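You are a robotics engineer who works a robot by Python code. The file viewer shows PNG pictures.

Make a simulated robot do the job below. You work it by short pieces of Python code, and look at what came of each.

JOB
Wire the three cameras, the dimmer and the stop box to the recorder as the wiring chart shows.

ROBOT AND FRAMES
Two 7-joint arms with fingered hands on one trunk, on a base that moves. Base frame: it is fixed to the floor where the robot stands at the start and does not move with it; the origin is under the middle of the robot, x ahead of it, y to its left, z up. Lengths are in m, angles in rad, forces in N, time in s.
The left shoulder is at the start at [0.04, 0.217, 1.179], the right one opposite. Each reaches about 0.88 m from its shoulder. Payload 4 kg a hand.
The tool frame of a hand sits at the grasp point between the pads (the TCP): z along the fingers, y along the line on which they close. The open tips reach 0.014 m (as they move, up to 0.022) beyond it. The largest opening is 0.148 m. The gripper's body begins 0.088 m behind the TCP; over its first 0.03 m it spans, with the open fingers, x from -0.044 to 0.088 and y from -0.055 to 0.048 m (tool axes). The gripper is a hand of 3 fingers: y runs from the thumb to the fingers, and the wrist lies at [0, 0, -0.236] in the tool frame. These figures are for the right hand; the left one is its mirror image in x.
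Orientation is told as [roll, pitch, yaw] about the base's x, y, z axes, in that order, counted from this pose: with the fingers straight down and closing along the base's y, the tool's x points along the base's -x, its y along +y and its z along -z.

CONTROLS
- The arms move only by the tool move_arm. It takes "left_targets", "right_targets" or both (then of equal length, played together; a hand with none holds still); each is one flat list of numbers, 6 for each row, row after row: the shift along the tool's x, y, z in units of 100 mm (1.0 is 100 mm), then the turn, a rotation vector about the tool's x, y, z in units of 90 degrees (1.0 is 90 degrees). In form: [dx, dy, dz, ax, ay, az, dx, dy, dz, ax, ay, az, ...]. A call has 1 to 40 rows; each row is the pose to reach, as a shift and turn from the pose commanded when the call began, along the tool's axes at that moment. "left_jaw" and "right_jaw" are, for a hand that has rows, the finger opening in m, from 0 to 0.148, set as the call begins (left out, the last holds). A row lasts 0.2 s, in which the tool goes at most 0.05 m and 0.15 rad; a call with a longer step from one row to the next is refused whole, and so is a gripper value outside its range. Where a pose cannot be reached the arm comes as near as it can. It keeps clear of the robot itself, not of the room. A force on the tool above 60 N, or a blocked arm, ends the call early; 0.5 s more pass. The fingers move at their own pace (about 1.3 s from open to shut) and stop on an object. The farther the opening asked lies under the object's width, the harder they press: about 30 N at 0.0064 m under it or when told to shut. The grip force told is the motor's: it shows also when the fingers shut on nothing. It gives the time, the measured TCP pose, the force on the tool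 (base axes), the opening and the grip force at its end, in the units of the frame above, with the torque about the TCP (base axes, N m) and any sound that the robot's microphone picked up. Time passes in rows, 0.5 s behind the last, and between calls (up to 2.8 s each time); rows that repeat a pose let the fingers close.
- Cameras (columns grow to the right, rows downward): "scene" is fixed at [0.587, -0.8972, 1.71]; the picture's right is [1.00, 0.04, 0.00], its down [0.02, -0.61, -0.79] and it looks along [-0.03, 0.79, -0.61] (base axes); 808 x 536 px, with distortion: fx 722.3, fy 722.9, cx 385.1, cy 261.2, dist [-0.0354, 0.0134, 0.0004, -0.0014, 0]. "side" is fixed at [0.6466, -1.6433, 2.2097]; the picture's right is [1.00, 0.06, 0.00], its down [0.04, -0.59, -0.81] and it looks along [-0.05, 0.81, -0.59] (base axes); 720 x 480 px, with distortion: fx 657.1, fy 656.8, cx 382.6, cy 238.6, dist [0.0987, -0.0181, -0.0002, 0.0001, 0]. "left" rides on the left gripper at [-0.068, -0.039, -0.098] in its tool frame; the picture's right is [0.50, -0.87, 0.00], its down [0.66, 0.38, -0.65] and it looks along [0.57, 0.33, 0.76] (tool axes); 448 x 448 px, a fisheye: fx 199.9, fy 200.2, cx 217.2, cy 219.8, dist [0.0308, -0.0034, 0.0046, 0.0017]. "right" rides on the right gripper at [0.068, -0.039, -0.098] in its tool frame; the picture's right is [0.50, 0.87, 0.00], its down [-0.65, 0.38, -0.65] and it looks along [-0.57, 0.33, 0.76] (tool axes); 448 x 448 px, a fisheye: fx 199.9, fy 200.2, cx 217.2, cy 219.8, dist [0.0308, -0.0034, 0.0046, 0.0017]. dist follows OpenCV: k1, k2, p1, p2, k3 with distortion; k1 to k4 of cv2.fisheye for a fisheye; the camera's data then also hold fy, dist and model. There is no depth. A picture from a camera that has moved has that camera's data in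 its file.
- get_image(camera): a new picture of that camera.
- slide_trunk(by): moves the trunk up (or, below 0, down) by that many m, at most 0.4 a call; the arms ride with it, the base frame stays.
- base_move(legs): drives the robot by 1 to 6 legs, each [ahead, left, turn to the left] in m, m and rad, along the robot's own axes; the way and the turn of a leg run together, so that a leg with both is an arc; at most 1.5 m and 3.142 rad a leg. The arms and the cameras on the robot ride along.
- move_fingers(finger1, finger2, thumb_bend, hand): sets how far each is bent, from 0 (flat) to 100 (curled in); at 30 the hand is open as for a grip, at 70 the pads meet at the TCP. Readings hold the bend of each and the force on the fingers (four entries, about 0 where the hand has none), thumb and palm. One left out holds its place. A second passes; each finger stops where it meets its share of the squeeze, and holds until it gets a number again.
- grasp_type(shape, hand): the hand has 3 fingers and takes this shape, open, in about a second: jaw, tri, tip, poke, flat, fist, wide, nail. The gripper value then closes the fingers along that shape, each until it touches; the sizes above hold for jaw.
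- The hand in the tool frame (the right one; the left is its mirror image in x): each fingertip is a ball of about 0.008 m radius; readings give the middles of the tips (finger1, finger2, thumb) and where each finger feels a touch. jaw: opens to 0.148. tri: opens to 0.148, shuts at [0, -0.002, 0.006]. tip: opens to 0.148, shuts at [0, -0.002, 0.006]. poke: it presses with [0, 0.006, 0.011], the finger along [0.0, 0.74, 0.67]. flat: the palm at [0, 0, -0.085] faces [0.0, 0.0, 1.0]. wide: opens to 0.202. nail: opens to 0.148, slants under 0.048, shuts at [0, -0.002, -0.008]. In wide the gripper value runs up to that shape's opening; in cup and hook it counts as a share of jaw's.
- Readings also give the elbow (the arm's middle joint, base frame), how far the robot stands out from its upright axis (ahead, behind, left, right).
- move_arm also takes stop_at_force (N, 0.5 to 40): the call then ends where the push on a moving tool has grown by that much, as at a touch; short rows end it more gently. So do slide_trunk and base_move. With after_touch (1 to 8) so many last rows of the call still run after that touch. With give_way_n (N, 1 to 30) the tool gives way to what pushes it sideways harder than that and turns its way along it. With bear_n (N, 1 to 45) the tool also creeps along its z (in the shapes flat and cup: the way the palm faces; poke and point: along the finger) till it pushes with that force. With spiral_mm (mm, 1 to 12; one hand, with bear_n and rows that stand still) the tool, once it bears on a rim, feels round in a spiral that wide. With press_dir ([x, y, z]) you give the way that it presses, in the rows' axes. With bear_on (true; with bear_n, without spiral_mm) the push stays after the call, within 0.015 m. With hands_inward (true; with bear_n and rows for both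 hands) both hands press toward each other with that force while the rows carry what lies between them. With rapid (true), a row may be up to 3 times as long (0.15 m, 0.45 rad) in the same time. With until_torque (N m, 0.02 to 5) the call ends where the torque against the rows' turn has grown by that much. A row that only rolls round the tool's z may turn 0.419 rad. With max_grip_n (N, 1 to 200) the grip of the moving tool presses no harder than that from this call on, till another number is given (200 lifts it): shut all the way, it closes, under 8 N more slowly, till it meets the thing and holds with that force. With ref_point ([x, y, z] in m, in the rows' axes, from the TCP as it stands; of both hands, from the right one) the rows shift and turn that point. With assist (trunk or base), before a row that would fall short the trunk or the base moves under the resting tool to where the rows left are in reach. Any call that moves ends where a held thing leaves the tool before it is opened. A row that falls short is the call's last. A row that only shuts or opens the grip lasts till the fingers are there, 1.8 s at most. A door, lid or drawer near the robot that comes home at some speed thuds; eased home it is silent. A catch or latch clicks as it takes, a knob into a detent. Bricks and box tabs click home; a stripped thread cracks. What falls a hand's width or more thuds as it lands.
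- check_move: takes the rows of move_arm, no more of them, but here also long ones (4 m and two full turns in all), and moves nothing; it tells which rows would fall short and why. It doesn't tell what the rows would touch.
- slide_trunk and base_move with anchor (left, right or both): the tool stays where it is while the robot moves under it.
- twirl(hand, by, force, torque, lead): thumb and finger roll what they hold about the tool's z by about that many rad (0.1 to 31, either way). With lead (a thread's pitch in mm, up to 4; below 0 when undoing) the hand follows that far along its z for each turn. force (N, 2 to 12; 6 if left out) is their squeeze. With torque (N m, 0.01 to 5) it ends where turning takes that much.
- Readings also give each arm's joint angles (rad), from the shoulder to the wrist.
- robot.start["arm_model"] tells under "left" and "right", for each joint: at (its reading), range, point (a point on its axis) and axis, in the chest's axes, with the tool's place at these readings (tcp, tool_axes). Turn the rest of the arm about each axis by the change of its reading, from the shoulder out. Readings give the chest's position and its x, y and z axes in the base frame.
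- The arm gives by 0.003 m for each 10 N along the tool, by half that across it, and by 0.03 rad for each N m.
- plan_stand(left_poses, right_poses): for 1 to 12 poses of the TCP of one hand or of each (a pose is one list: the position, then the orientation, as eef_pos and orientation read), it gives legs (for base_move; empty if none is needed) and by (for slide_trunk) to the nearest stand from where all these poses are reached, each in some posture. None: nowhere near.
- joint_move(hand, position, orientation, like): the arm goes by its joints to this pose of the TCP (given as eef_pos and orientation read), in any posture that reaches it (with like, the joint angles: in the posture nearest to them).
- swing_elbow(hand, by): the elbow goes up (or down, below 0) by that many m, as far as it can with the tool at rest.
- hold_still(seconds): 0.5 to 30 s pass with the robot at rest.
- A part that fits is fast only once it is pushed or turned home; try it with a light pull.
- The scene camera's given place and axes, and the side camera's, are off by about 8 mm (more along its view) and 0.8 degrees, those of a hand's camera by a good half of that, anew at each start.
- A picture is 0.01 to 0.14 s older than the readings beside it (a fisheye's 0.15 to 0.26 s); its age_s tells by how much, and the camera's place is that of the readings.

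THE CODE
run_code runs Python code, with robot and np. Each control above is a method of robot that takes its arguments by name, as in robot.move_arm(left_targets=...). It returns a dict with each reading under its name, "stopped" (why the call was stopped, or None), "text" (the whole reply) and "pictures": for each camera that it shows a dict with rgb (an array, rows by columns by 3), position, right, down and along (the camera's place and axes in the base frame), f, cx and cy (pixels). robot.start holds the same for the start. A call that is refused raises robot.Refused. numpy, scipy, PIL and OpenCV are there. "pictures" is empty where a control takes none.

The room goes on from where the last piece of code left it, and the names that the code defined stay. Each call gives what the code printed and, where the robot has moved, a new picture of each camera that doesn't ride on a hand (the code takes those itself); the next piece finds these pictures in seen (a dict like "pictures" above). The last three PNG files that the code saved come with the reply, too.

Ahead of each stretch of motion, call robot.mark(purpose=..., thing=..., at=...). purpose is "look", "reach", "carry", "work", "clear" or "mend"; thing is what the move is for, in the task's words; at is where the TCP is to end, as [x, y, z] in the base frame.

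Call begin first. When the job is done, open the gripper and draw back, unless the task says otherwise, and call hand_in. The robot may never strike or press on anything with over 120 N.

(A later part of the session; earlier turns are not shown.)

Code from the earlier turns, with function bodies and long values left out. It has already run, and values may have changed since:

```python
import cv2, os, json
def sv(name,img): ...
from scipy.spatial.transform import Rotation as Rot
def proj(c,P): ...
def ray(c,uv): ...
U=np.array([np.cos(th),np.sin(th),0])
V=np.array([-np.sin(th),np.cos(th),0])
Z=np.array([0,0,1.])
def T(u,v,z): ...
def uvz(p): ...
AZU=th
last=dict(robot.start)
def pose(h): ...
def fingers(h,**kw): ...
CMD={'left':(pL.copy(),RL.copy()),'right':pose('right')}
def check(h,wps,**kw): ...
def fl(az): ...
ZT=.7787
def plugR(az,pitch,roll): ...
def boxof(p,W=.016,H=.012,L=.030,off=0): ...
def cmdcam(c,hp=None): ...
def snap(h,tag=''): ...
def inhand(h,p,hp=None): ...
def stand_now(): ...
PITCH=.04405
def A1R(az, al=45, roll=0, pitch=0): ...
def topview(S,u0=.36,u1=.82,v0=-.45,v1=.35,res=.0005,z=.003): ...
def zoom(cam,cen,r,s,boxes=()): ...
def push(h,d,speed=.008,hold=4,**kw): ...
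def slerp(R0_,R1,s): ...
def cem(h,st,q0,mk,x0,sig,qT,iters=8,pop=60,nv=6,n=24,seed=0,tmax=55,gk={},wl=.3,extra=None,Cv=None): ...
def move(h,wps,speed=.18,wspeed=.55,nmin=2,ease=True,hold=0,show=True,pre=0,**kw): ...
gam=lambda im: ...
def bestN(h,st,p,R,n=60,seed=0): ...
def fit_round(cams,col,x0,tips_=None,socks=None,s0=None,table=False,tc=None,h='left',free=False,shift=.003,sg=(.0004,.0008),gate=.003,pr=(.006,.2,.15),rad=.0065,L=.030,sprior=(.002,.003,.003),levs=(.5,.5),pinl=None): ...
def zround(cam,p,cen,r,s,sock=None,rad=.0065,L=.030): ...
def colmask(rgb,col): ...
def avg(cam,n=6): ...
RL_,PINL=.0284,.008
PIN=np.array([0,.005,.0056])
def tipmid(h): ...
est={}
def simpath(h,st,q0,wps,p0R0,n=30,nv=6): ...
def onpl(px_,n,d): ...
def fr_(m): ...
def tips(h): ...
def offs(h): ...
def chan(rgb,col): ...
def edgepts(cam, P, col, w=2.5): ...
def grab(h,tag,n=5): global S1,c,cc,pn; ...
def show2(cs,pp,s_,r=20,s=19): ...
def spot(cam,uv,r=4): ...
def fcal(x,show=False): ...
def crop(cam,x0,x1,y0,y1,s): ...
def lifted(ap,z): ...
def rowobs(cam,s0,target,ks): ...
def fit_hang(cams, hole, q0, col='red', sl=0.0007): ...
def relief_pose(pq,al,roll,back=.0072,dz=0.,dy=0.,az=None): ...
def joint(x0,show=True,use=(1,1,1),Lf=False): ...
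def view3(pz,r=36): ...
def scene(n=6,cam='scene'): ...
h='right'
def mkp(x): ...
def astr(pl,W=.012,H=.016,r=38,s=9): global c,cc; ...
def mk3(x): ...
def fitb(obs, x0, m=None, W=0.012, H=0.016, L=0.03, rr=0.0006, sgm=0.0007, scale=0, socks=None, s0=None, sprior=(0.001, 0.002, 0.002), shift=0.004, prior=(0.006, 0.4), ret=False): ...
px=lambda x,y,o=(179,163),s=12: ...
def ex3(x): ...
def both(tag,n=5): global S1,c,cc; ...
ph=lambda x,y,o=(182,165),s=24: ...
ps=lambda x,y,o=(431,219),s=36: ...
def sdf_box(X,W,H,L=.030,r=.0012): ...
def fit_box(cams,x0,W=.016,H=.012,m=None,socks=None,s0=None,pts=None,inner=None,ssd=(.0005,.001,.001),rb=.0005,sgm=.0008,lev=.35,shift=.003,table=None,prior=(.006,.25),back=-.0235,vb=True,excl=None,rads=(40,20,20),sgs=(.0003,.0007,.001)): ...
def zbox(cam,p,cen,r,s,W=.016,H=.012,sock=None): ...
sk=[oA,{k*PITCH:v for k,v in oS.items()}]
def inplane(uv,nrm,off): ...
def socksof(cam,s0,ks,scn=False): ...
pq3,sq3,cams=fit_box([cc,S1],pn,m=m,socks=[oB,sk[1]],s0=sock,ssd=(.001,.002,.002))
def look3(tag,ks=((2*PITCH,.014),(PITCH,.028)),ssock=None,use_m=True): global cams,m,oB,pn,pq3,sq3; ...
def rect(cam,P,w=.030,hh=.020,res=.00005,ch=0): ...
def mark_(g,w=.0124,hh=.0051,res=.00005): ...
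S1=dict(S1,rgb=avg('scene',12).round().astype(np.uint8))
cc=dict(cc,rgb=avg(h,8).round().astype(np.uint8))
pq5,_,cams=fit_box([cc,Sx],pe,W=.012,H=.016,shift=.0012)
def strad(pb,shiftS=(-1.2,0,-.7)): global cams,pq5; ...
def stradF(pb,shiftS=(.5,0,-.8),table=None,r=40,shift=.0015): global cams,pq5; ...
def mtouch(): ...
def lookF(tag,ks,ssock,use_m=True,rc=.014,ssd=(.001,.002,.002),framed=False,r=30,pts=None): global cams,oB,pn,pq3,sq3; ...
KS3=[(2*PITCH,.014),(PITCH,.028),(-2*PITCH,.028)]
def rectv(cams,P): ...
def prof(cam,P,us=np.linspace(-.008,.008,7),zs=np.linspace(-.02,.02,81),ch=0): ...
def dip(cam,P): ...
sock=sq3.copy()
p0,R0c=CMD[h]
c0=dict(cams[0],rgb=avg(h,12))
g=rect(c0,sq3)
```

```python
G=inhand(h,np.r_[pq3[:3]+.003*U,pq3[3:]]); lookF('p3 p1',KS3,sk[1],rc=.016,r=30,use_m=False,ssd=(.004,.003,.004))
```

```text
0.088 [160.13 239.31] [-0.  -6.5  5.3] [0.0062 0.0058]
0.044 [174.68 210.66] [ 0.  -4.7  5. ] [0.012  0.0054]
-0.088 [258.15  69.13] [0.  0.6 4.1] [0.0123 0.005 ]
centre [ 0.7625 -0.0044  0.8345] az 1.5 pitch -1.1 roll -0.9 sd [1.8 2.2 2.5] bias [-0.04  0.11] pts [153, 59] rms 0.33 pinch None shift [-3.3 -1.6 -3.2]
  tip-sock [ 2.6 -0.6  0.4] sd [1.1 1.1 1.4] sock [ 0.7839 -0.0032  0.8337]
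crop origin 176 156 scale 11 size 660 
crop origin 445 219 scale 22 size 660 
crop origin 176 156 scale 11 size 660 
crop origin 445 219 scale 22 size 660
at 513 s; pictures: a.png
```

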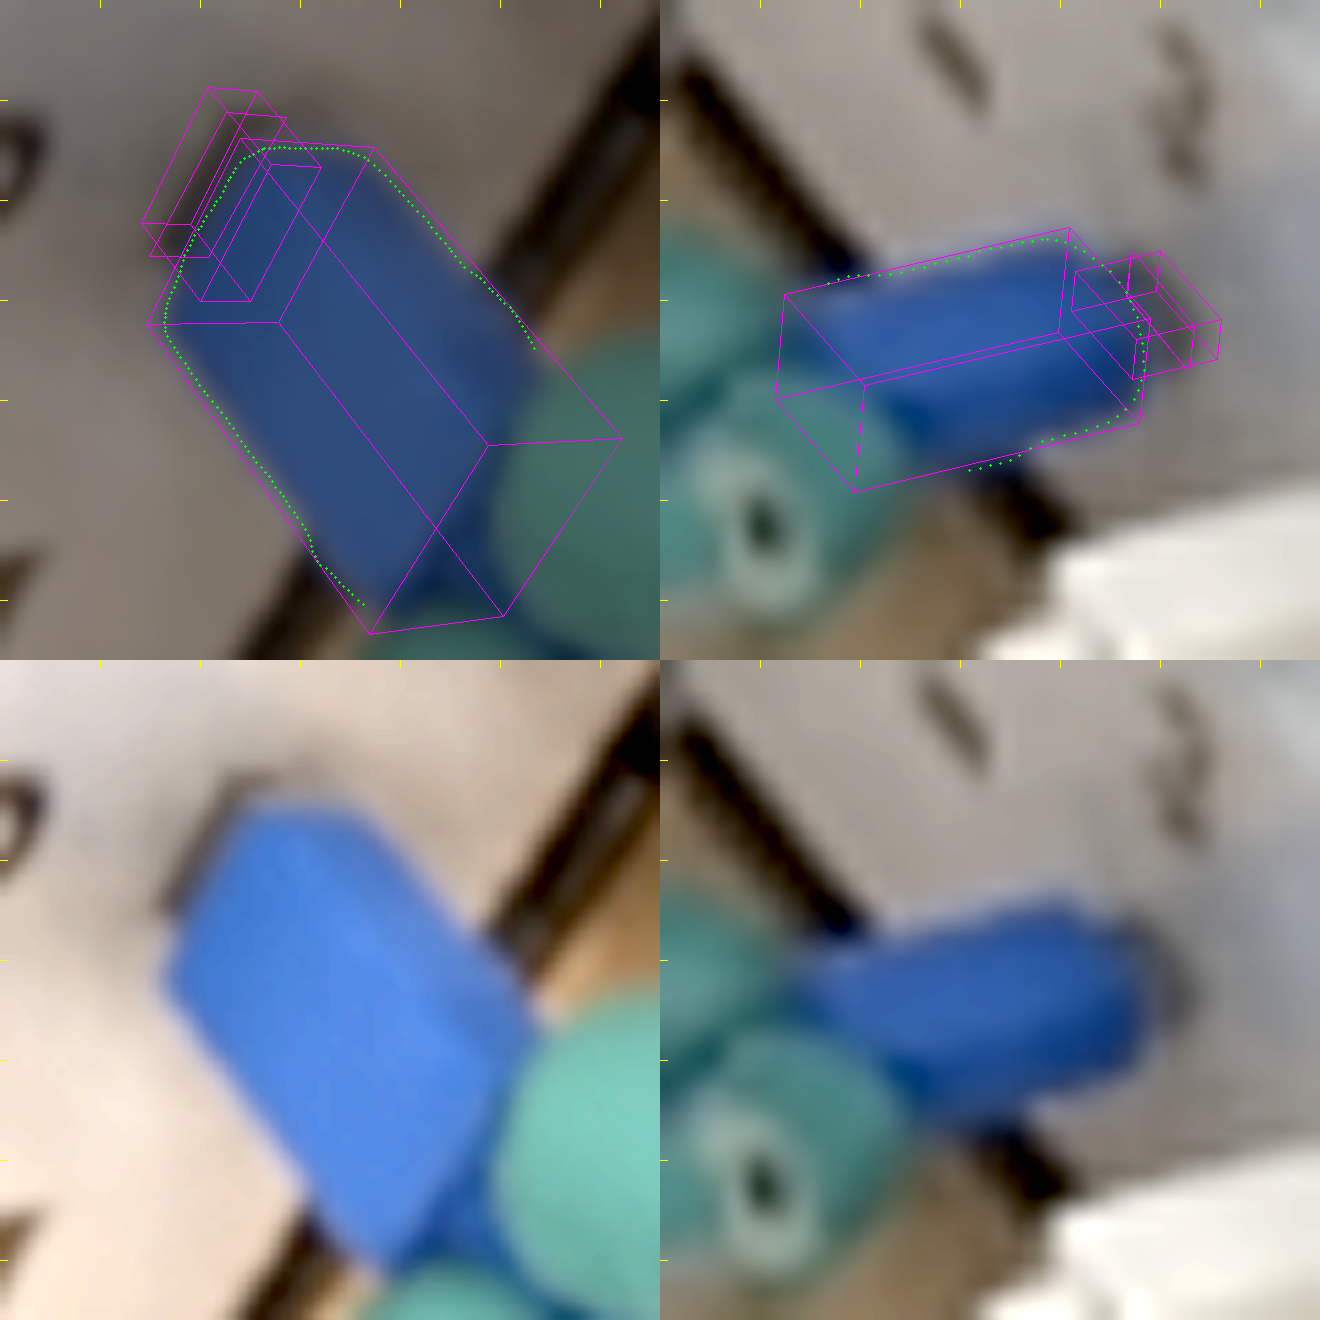

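```python
r=push(h,[15.0,0,5.3],speed=.009); offs(h); tipmid(h)
```

```text
t 515.5 right uvz [ 0.7447 -0.0043  0.8503] F [-19.9  -1.4   2.6] w 0.1096 gf 11.6 q [ 1.03  0.81 -1.34  1.68  0.68 -1.12 -1.61]
  rows 13 err mm [-8.2 -0.2  0.4] rot [-0.009  0.009  0.004]
bend [65.0, 66.0, 15.0] rho [0.0172 0.0152 0.1091] z [ 0.0094  0.0071 -0.0103] ff [12.6, 10.0, 0.1, 0.1, 0.1, 0.0] sep 19.2 touch [[0.0086, 0.0128, 0.0149], [-0.0052, 0.0118, 0.0136], None]
torque [-0.028  0.361 -0.05 ] [[0.0111, 0.0131, 0.0094], [-0.008, 0.0129, 0.0071], [0.0001, -0.1091, -0.0103]]
tips [[11.1, 13.1, 9.4], [-8.0, 12.9, 7.1]] touch-centre [ 0.1 -0.7  6. ] below axis 3.6 F [-19.9  -1.4   2.6]
tipmid [ 0.743  -0.0054  0.835 ] rel sock [-37.1  -2.1   2. ] meanF [-20.   -0.8   1.7]
at 516 s; pictures: scene, side
```

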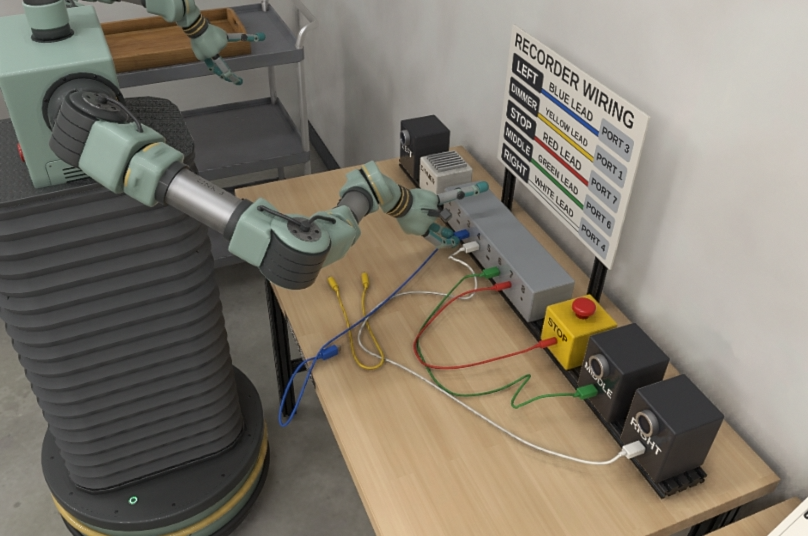

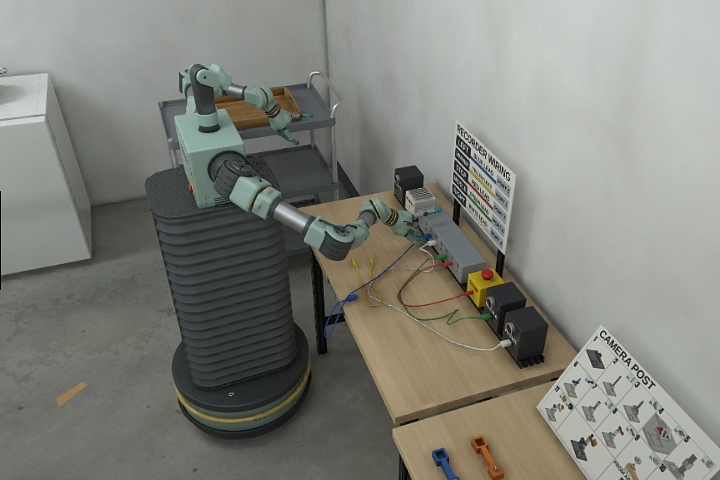

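```python
def flushF(tag,s0,ssock,rc=.016,r=18):
    global S1,cc
    both(tag,8); d=np.mean([np.array(uv)-proj(S1,s0+k*V)[0] for k,uv in ssock.items()],0); St=dict(S1,cx=S1['cx']+d[0],cy=S1['cy']+d[1])
    pz=np.r_[s0-.015*U,AZU,0,0]
    p_,_,cm=fit_box([St],pz,prior=(.004,.01),rads=(20,),sgs=(.0007,),m=s0-.0385*U,sgm=.0002,back=-.0235)
    print('gap mm %.1f'%(-(p_[:3]-pz[:3])@U*1e3))
    sv('a.png',np.hstack([gam(zoom(St,s0-rc*U-.02*V,r+8,12,[boxof(pz),boxof(np.r_[pz[:3]-PITCH*V,pz[3:]])])),gam(zoom(St,s0-rc*U-.02*V,r+8,12))]))
    sv('b.png',gam(zoom(cc,CMD[h][0]+.018*U-.012*Z,40,10)))
flushF('p3 p2',sock,sk[1])
```

```text
centre [ 0.7651 -0.0034  0.8329] az -0.2 pitch -0.2 roll -0.0 sd [0.6 0.5 0.6] bias [-0.3] pts [58] rms 0.18 pinch [-23.5   0.    0.1] shift []
gap mm 0.0
crop origin 439 214 scale 12 size 624 
crop origin 439 214 scale 12 size 624 
crop origin 176 156 scale 10 size 800
at 516 s; pictures: a.png, b.png
```

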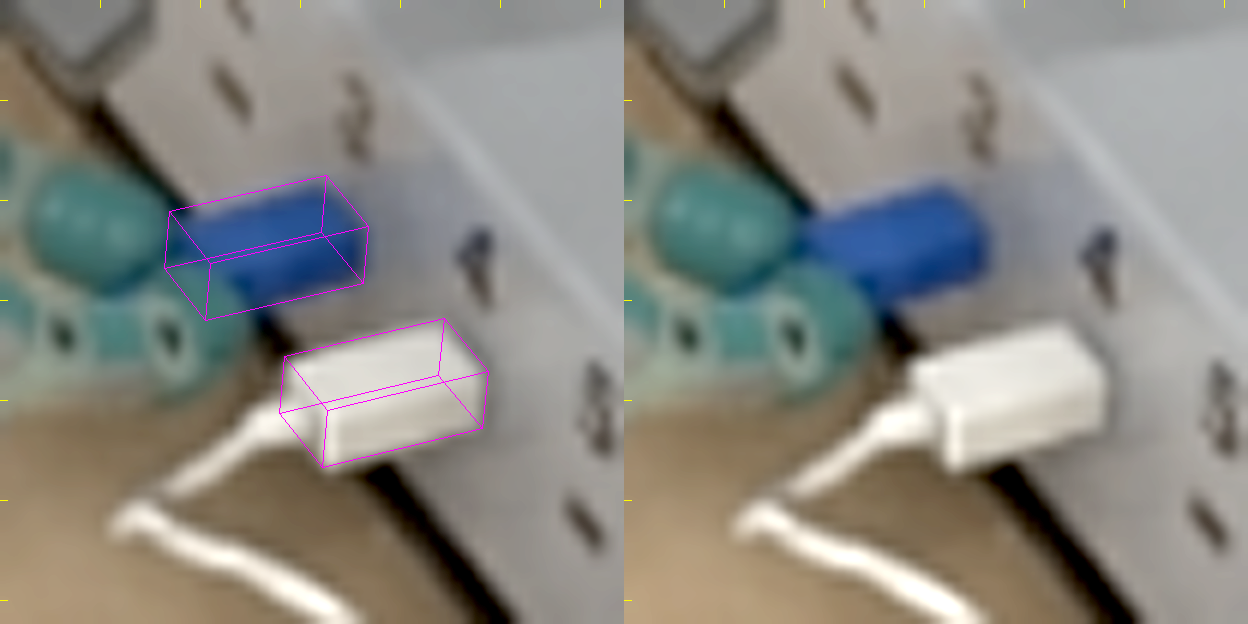

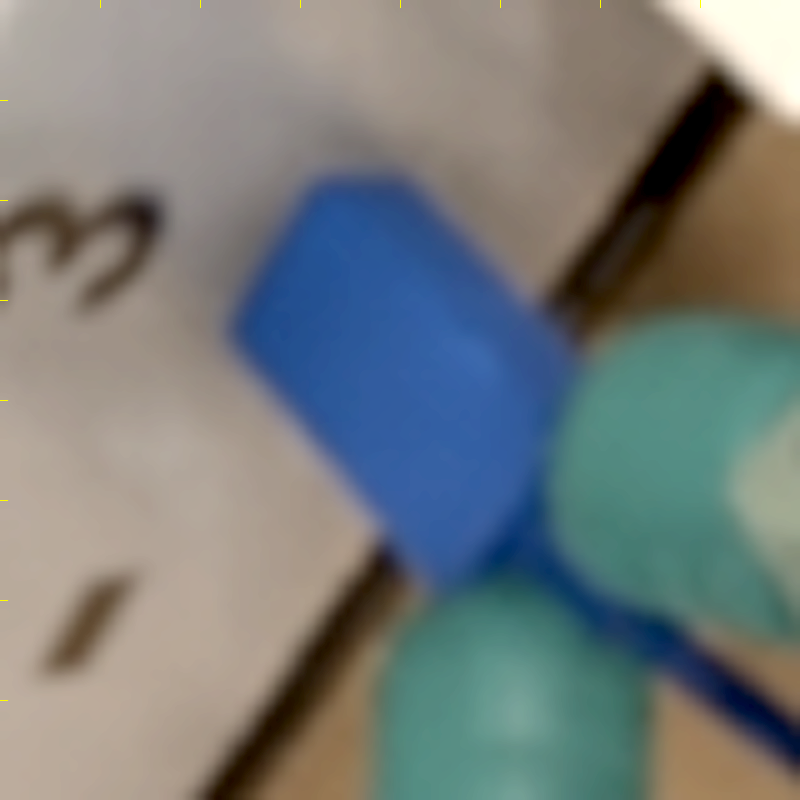

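```python
p0,R0c=CMD[h]
r=move(h,[(p0+T(.0015,0,.0005),R0c),(p0+T(-.0175,.0005,-.0082),R0c)],speed=.014,ease=False,hold=4); tips(h); offs(h); tipmid(h)
```

```text
t 518.2 right uvz [ 0.7359 -0.0034  0.8432] F [ 1.4 -1.   0.5] w 0.1024 gf 1.5 q [ 1.    0.82 -1.33  1.73  0.62 -1.14 -1.56]
  rows 13 err mm [0.5 0.2 1.5] rot [-0.001 -0.005  0.003]
bend [67.0, 68.0, 15.0] rho [0.0118 0.0105 0.1091] z [ 0.0082  0.0065 -0.0103] ff [1.5, 1.3, 0.0, 0.0, 0.0, 0.0] sep 17.9 touch [[0.0041, 0.0062, 0.0092], [-0.002, 0.0064, 0.0088], None]
tips [[10.0, 6.3, 8.2], [-7.8, 7.1, 6.5]] touch-centre [-0.1 -0.4  1.7] below axis 0.9 F [ 1.4 -1.   0.5]
tipmid [ 0.7375 -0.0042  0.8334] rel sock [-42.6  -0.9   0.4] meanF [ 1.5 -0.1  1.1]
at 518 s; pictures: scene, side
```

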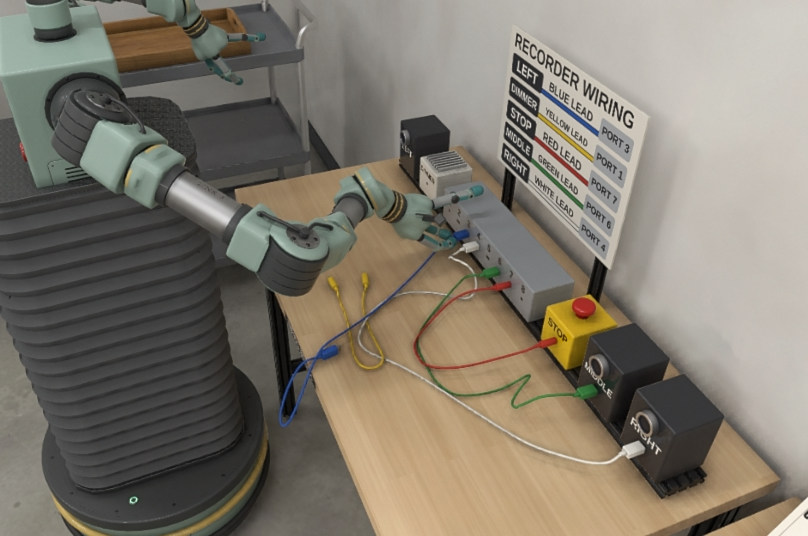

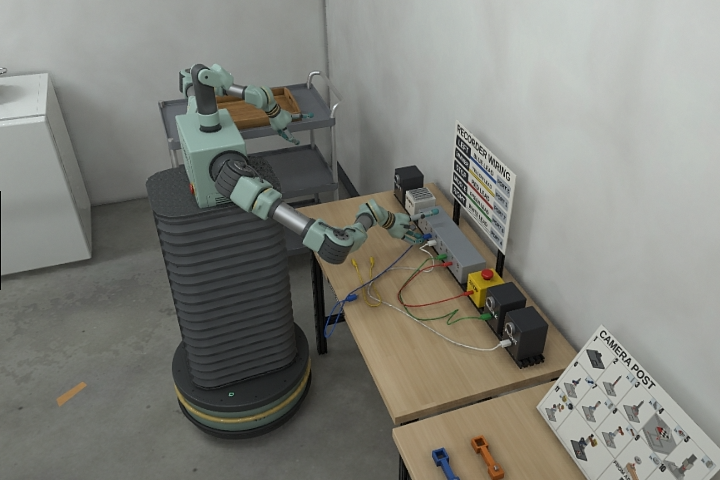

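```python
flushF('p3 pull',sock,sk[1])
sv('b.png',gam(cv2.resize(S1['rgb'][310:440,265:390],None,fx=8,fy=8,interpolation=cv2.INTER_CUBIC)))
sv('c.png',topview(S1,.30,.80,-.36,.14,res=.0005))
```

```text
centre [ 0.7649 -0.0035  0.8328] az -0.2 pitch -0.3 roll -0.0 sd [0.6 0.6 0.6] bias [-0.44] pts [61] rms 0.24 pinch [-23.3   0.1   0.1] shift []
gap mm 0.2
crop origin 439 214 scale 12 size 624 
crop origin 439 214 scale 12 size 624 
crop origin 176 156 scale 10 size 800
at 518 s; pictures: a.png, b.png, c.png
```

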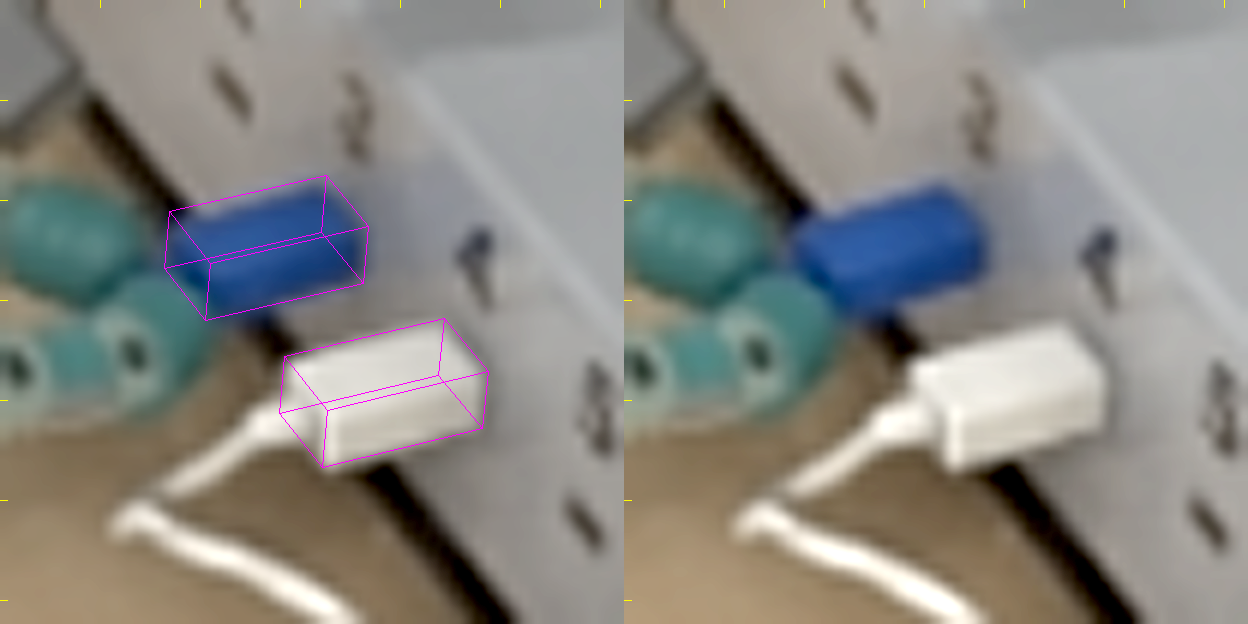

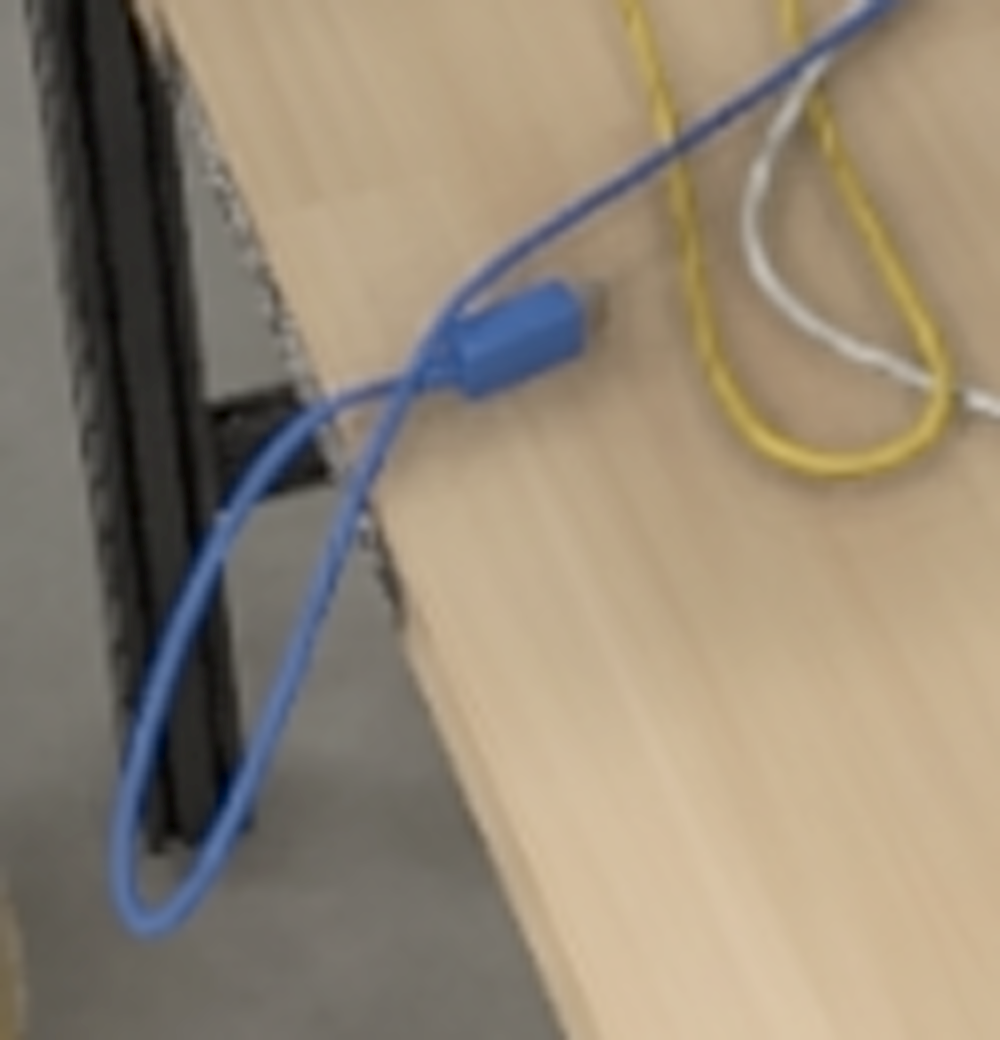

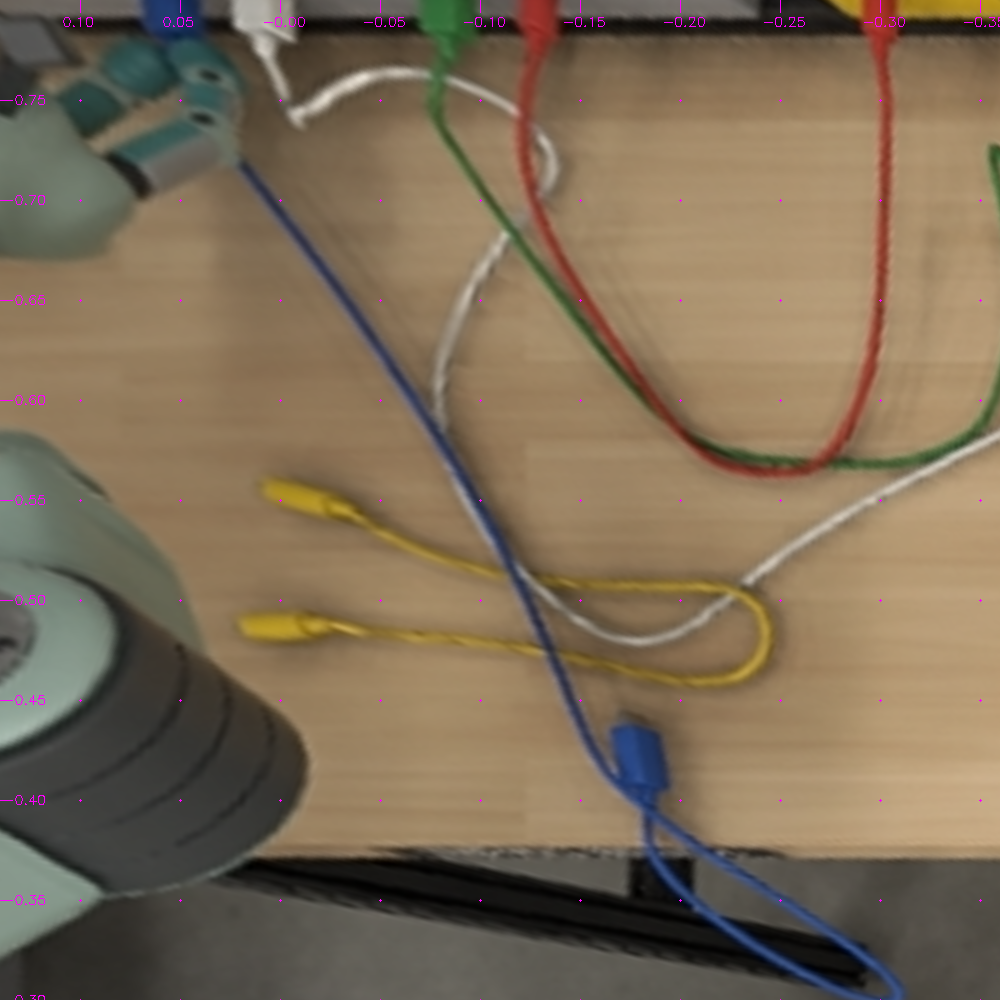

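```python
def cordpts(cam,col='blue',thr=.45):
    m,teal=colmask(cam['rgb'],col); return m*(~teal)
cL=cmdcam(snap('left'),hp=pose('left')); cL=dict(cL,rgb=avg('left',10).round().astype(np.uint8))
S2=scene(8,'side')
Sx=dict(S1,position=S1['position']-np.array([-.5,-1.,-1.8])/1000)
# blue cord samples in the scene picture
mS=cordpts(S1); samples=[]
for y in range(256,350,6):
    xs=np.arange(315,440); row=chan(S1['rgb'],'blue')[y,xs]; k=np.argmax(row); w_=np.clip(row[max(k-3,0):k+4]-row[k]*.0+30,0,None); samples.append(((xs[max(k-3,0):k+4]*w_).sum()/w_.sum(),y))
im=cv2.resize(gam(cL['rgb'][300:370,220:310]),None,fx=12,fy=12,interpolation=cv2.INTER_CUBIC)
im2=cv2.resize(cc['rgb'],None,fx=2,fy=2)
for i,uv in enumerate(samples):
    d=ray(Sx,np.array([uv]))[0]
    for z,colr in((.78,(255,0,0)),(.80,(0,255,0)),(.82,(255,0,255))):
        P=Sx['position']+d*(z-Sx['position'][2])/d[2]; q=(proj(cL,P)[0]-[220,300]+.5)*12; cv2.circle(im,tuple(map(int,q)),2,colr,-1)
        q=(proj(cc,P)[0]+.5)*2; cv2.circle(im2,tuple(map(int,q)),2,colr,-1)
    print(i,np.round(uv,1),uvz(Sx['position']+d*(.80-Sx['position'][2])/d[2]).round(3))
sv('a.png',im); sv('b.png',im2)
```

```text
0 [430.4 256. ] [ 0.696 -0.01   0.8  ]
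1 [425.1 262. ] [ 0.678 -0.024  0.8  ]
2 [419.6 268. ] [ 0.659 -0.038  0.8  ]
3 [413.9 274. ] [ 0.641 -0.051  0.8  ]
4 [407.8 280. ] [ 0.623 -0.064  0.8  ]
5 [401.6 286. ] [ 0.604 -0.076  0.8  ]
6 [395.6 292. ] [ 0.587 -0.088  0.8  ]
7 [389. 298.] [ 0.568 -0.1    0.8  ]
8 [381.4 304. ] [ 0.549 -0.111  0.8  ]
9 [374.2 310. ] [ 0.53  -0.122  0.8  ]
10 [367.1 316. ] [ 0.512 -0.132  0.8  ]
11 [358.2 322. ] [ 0.491 -0.142  0.8  ]
12 [349.5 328. ] [ 0.471 -0.151  0.8  ]
13 [339.9 334. ] [ 0.45  -0.159  0.8  ]
14 [330.8 340. ] [ 0.429 -0.168  0.8  ]
15 [333. 346.] [ 0.428 -0.184  0.8  ]
at 518 s; pictures: a.png, b.png
```

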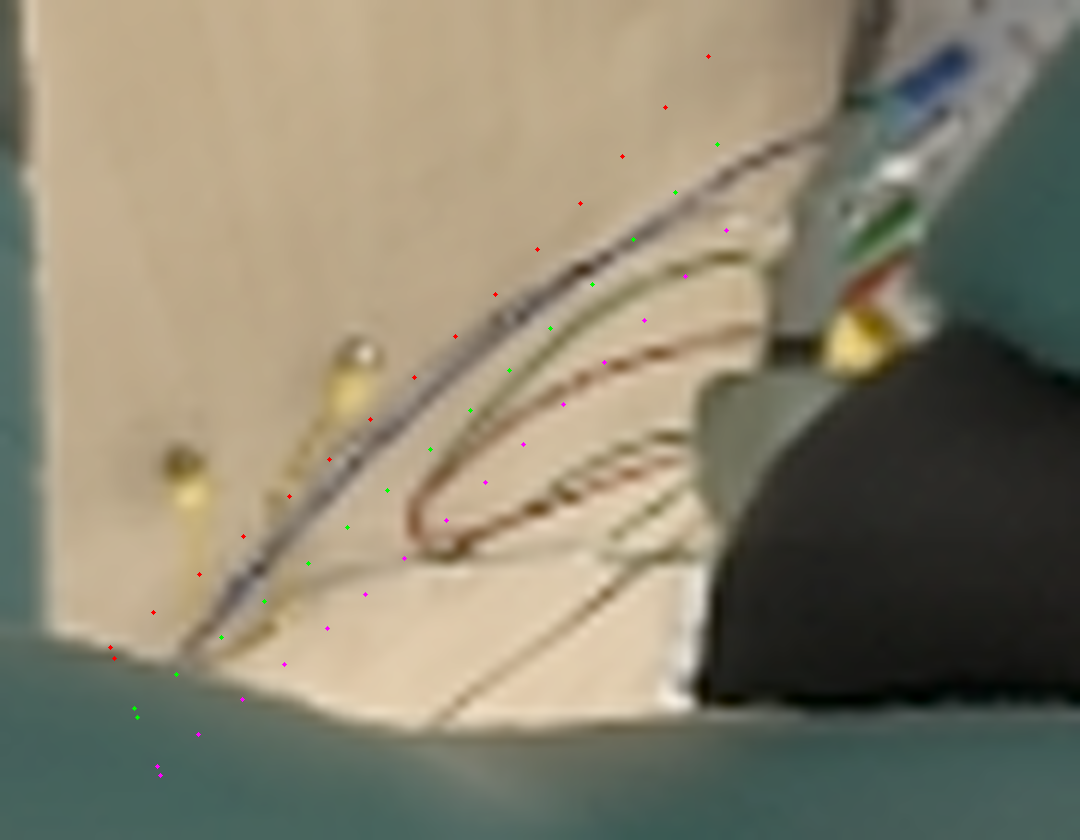

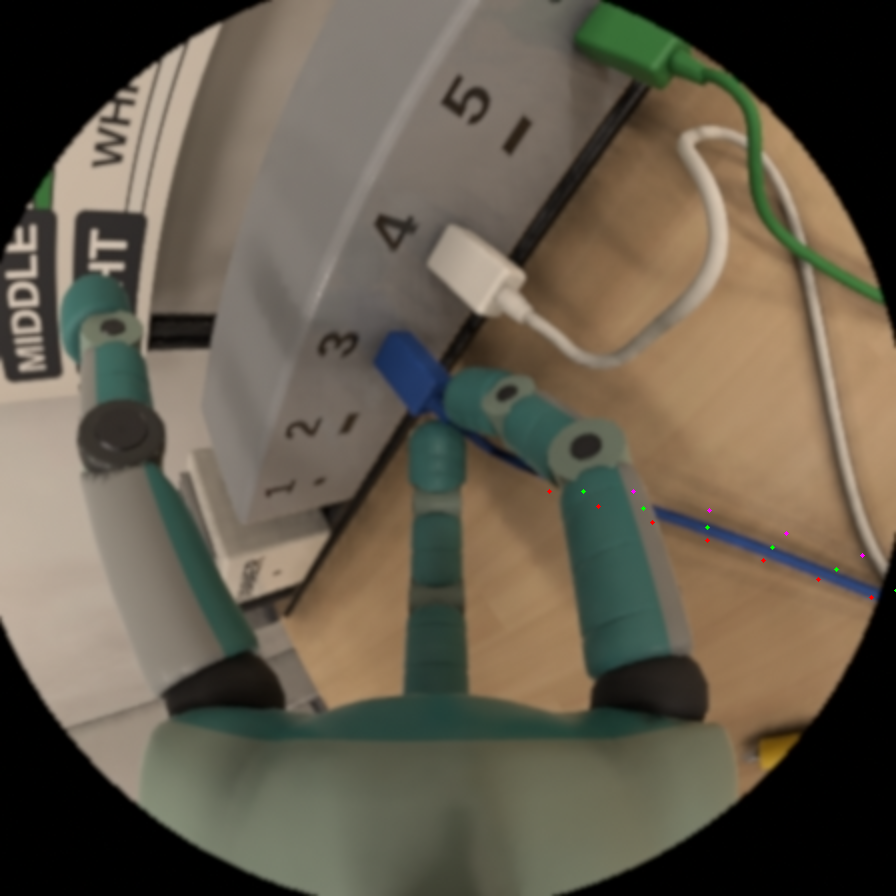

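```python
st=stand_now(); q0=np.array(last['right_joint angles']); p0,R0c=CMD[h]
Sy=dict(S1,position=S1['position']-np.array([-.5,-1.,-1.8])/1000)
py2=fit_round([Sy],'yellow',est['y2'],table=True,rad=.0063,L=RL_,sg=(.0008,.0008))[0]
py1=fit_round([Sy],'yellow',est['y1'],table=True,rad=.0063,L=RL_,sg=(.0008,.0008))[0]
azy=np.degrees(py2[3]-AZU); f_,l_=fl(py2[3])
RH=A1R(azy,47,0); pH=py2[:3]-f_*.012+Z*.034-RH@PIN
w1=(p0+T(-.012,.002,.028),R0c)
def mkp(x):
    o=[w1]
    for s,xx in((.35,x[:6]),(.7,x[6:12])):
        o.append((w1[0]+(pH-w1[0])*s+T(*xx[:3])+Z*.01,Rot.from_rotvec(xx[3:]).as_matrix()@slerp(R0c,RH,s)))
    return o+[(pH,RH)]
b=bestN(h,st,pH,RH); print(b); qT=np.array([1.1,1.0,-1.5,1.75,-1.2,.75,-1.3])
simpath(h,st,q0,mkp(np.zeros(12)),CMD[h],nv=10)
xb,mu,Cv=cem(h,st,q0,mkp,np.zeros(12),[.02,.03,.015,.15,.15,.15]*2,qT,iters=12,pop=60,nv=10,tmax=60,gk=dict(umax=.76,ztop=.89,zmin=.815,headskip=3,tailskip=3),wl=.6)
print(xb.round(3),[uvz(p).round(3) for p,R in mkp(xb)]); simpath(h,st,q0,mkp(xb),CMD[h],nv=14)
```

```text
centre [ 0.5506 -0.0151  0.7856] az 75.5 pitch 0.2 rad 6.30 L 28.4 pts [62] rms 0.22 sd [0.3 1.5 1. ] [1.7 1.1] shift []
centre [ 0.4866 -0.004   0.7856] az 92.5 pitch 0.3 rad 6.30 L 28.4 pts [64] rms 0.25 sd [0.4 1.4 1. ] [1.8 1.1] shift []
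{1: (0.88, [1.06, 1.2, -1.51, 1.63, -1.14, 0.87, -1.57]), -1: (0.64, [0.54, 1.09, -0.73, 1.63, 2.22, -1.2, 2.32])}
  end [ 1.68  1.12 -2.4   1.67 -0.46  0.64 -1.96] sign [ 1  1  1  1  1 -1  1  1 -1  1] step 0.34 min|q6| [0.02 0.02 0.02 0.01 0.02 0.37 0.02 0.   0.31 0.01] margin [0.02 0.02 0.02 0.02 0.02 0.02 0.02 0.02 0.02 0.02] err 0.1618 T 2.6
11 best 2.18 flip 1.00 step 0.10 L 2.9 popflip 1.00
[-0.031  0.007  0.015  0.181 -0.165 -0.193 -0.    -0.017 -0.007  0.263 -0.078 -0.121] [array([ 0.723, -0.002,  0.87 ]), array([ 0.631, -0.004,  0.88 ]), array([ 0.6  , -0.037,  0.843]), array([ 0.547, -0.027,  0.827])]
  end [ 1.17  1.22 -1.66  1.67 -1.04  0.82 -1.6 ] sign [1 1 1 1 1 1 1 1 1 1 1 1 1 1] step 0.12 min|q6| [0.01 0.01 0.01 0.01 0.01 0.01 0.01 0.01 0.01 0.01 0.01 0.01 0.01 0.01] margin [0.38 0.38 0.38 0.38 0.38 0.38 0.38 0.38 0.38 0.38 0.38 0.38 0.38 0.38] err 0.0000 T 2.9
at 518 s; pictures: none, as the robot has not moved
```

```python
wps=mkp(xb); print(check(h,wps,speed=.15)[:40])
robot.mark(purpose='clear',thing='blue lead at port 3',at=[float(a) for a in w1[0]])
fingers(h,finger1=64.5,finger2=64.5)
robot.mark(purpose='reach',thing='yellow lead plug',at=[float(a) for a in pH])
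r=move(h,wps,speed=.15,hold=2); tips(h)
```

```text
every row is in reach
right fingertips a
bend [64.0, 64.0, 15.0] rho [0.0185 0.0192 0.1091] z [ 0.0065  0.0059 -0.0103] ff [0.0, 0.1, 0.0, 0.1, 0.0, 0.1] sep 31.9 touch None
t 523.0 right uvz [ 0.5477 -0.0302  0.8275] F [-0.  -0.1 -1.1] w 0.1057 gf 0.1 q [ 1.26  1.22 -1.78  1.67 -0.99  0.78 -1.62]
  rows 18 err mm [ 0.2 -2.9  0.5] rot [-0.002 -0.002  0.001]
bend [64.0, 64.0, 15.0] rho [0.0178 0.0193 0.1091] z [ 0.0063  0.006  -0.0103] ff [0.0, 0.0, 0.0, 0.0, 0.0, 0.0] sep 31.9 touch None
at 523 s; pictures: scene, side
```

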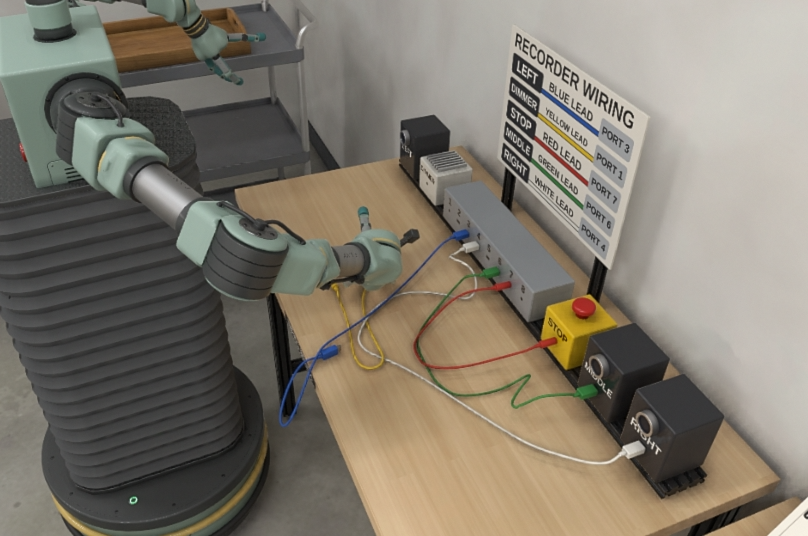

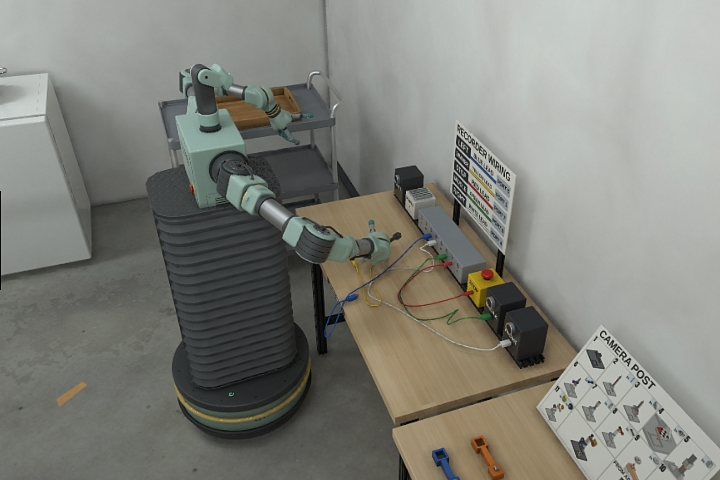

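```python
both('y2 hover',6)
pq,_,cams=fit_round([cc],'yellow',py2,table=True,rad=.0063,L=RL_,gate=.005)
pq,_,cams=fit_round([cc],'yellow',pq,table=True,rad=.0063,L=RL_)
sv('a.png',np.hstack([zround(cams[0],pq,pq[:3],30,11,rad=.0063,L=RL_),gam(zoom(cc,pq[:3],30,11))]))
sv('b.png',cv2.resize(cc['rgb'],None,fx=2,fy=2,interpolation=cv2.INTER_CUBIC))
```

```text
centre [ 0.5482 -0.0097  0.7859] az 74.0 pitch -0.1 rad 6.30 L 28.4 pts [92] rms 0.44 sd [0.6 0.5 1. ] [0.8 1. ] shift []
centre [ 0.5481 -0.0096  0.7857] az 73.7 pitch -0.1 rad 6.30 L 28.4 pts [89] rms 0.38 sd [0.6 0.5 0.9] [0.9 1. ] shift []
crop origin 204 167 scale 11 size 660 
crop origin 204 167 scale 11 size 660
at 523 s; pictures: a.png, b.png
```

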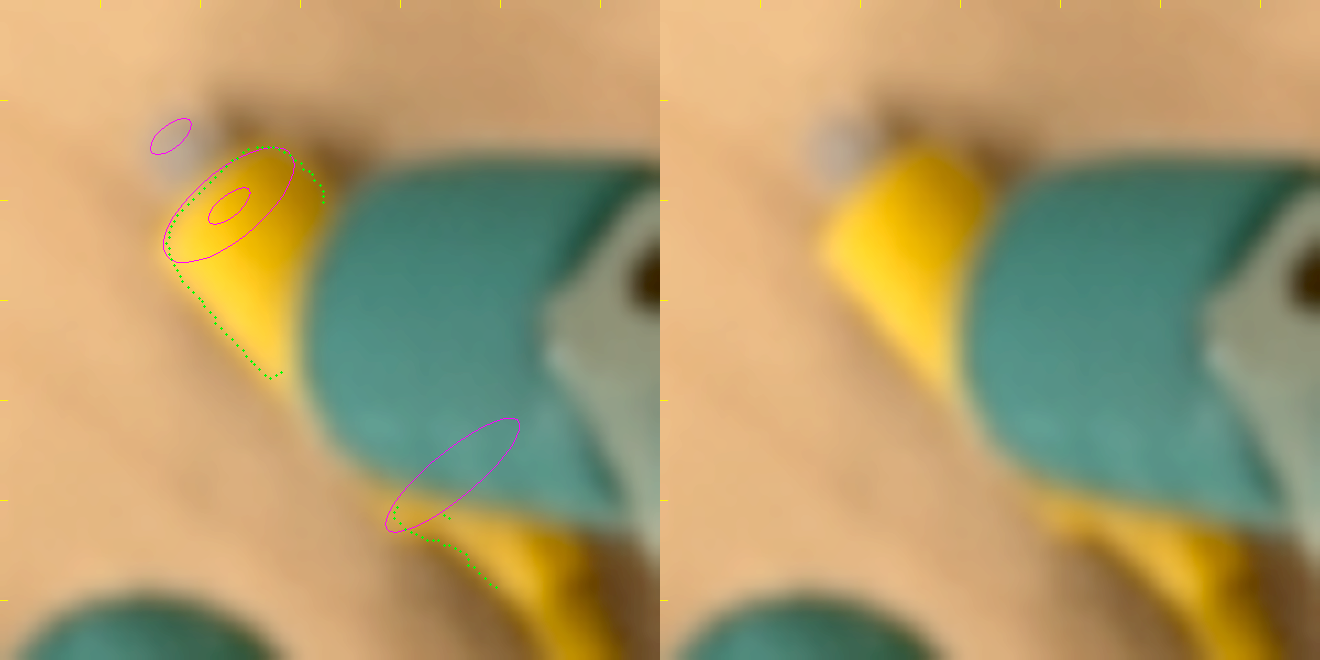

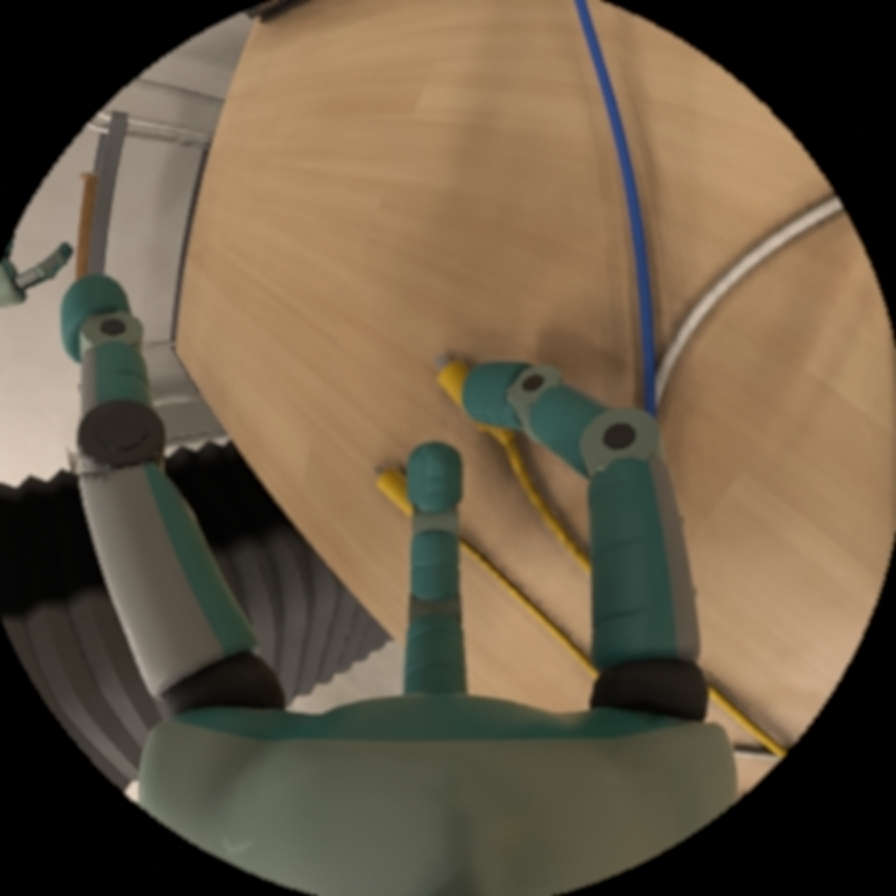

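```python
py=pq.copy(); py[4]=0
fingers(h,finger1=65.5,finger2=65.5); print(last['right_fingertips'])
def pickR(p,zlow,along=-.009,al=47,dy=.0005,daz=0,tp=(0,.0083,.006)):
    R=A1R(np.degrees(p[3]-AZU)+daz,al,0); f,l=fl(p[3]); P=p[:3]+f*along+l*dy; P[2]=ZT+zlow; return P-R@np.array(tp),R
pt,Rt=pickR(py,.0102,along=-.0105)
robot.mark(purpose='reach',thing='yellow lead plug',at=[float(a) for a in pt])
r=move(h,[(pt+Z*.011,Rt)],speed=.05,hold=2)
```

```text
bend [65.0, 65.0, 15.0] rho [0.0169 0.0176 0.1091] z [ 0.006   0.0061 -0.0103] ff [0.0, 0.0, 0.0, 0.0, 0.0, 0.0] sep 29.5 touch None
[[0.0145, 0.0087, 0.006], [-0.015, 0.0092, 0.0061], [0.0001, -0.1091, -0.0103]]
t 524.8 right uvz [ 0.5439 -0.0199  0.8094] F [-0.  -0.9  0.4] w 0.1047 gf 0.0 q [ 1.22  1.2  -1.78  1.69 -0.99  0.69 -1.58]
  rows 4 err mm [-1.1 -1.7 -0.7] rot [-0.001 -0.002  0.004]
at 525 s; pictures: scene, side
```

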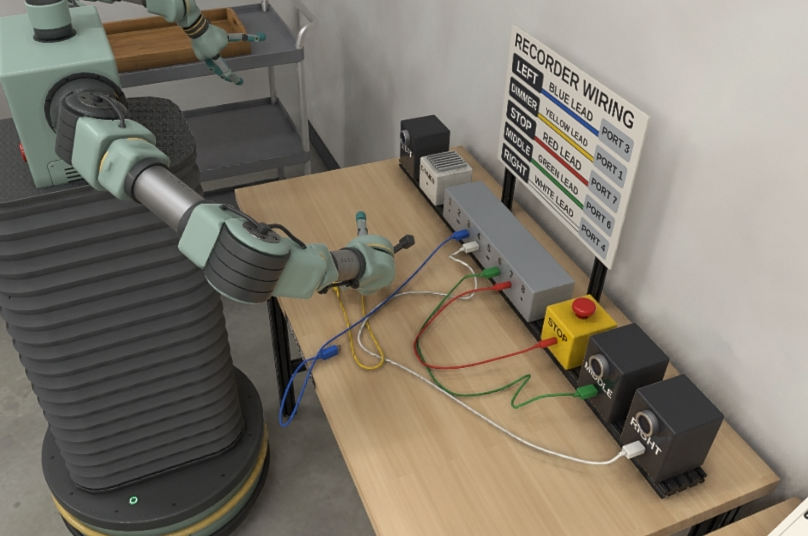

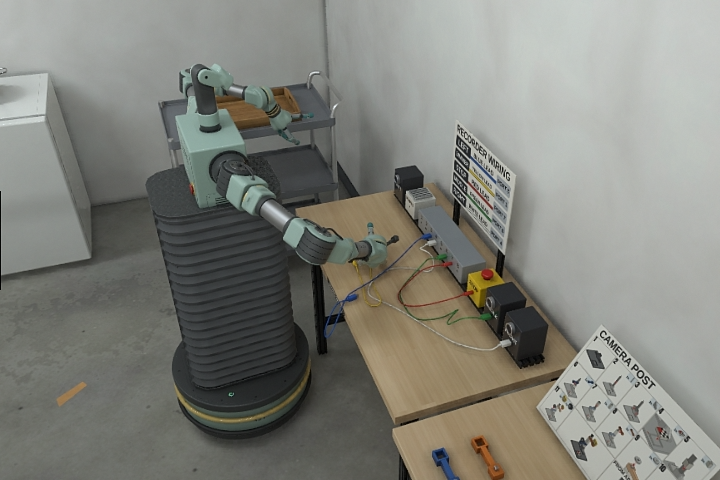

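```python
def stradR(p,r=34,s=10,table=True):
    global pq,cams
    both('strad',6)
    pq,_,cams=fit_round([cc],'yellow',p,table=table,rad=.0063,L=RL_,gate=.004)
    sv('a.png',np.hstack([zround(cams[0],pq,pq[:3],r,s,rad=.0063,L=RL_),gam(zoom(cc,pq[:3],r,s))]))
    pt,Rt=CMD[h]; print('tips in plug frame',((pt+np.array(last['right_fingertips'])[:2]@Rt.T-pq[:3])@plugR(*pq[3:])*1e3).round(1).tolist())
stradR(py)
```

```text
centre [ 0.5507 -0.0108  0.7863] az 74.0 pitch 0.0 rad 6.30 L 28.4 pts [145] rms 0.47 sd [0.7 0.5 1. ] [0.8 1.1] shift []
crop origin 200 166 scale 10 size 680 
crop origin 200 166 scale 10 size 680 
tips in plug frame [[-10.3, -11.1, 13.3], [-10.4, 18.4, 12.9]]
at 525 s; pictures: a.png
```

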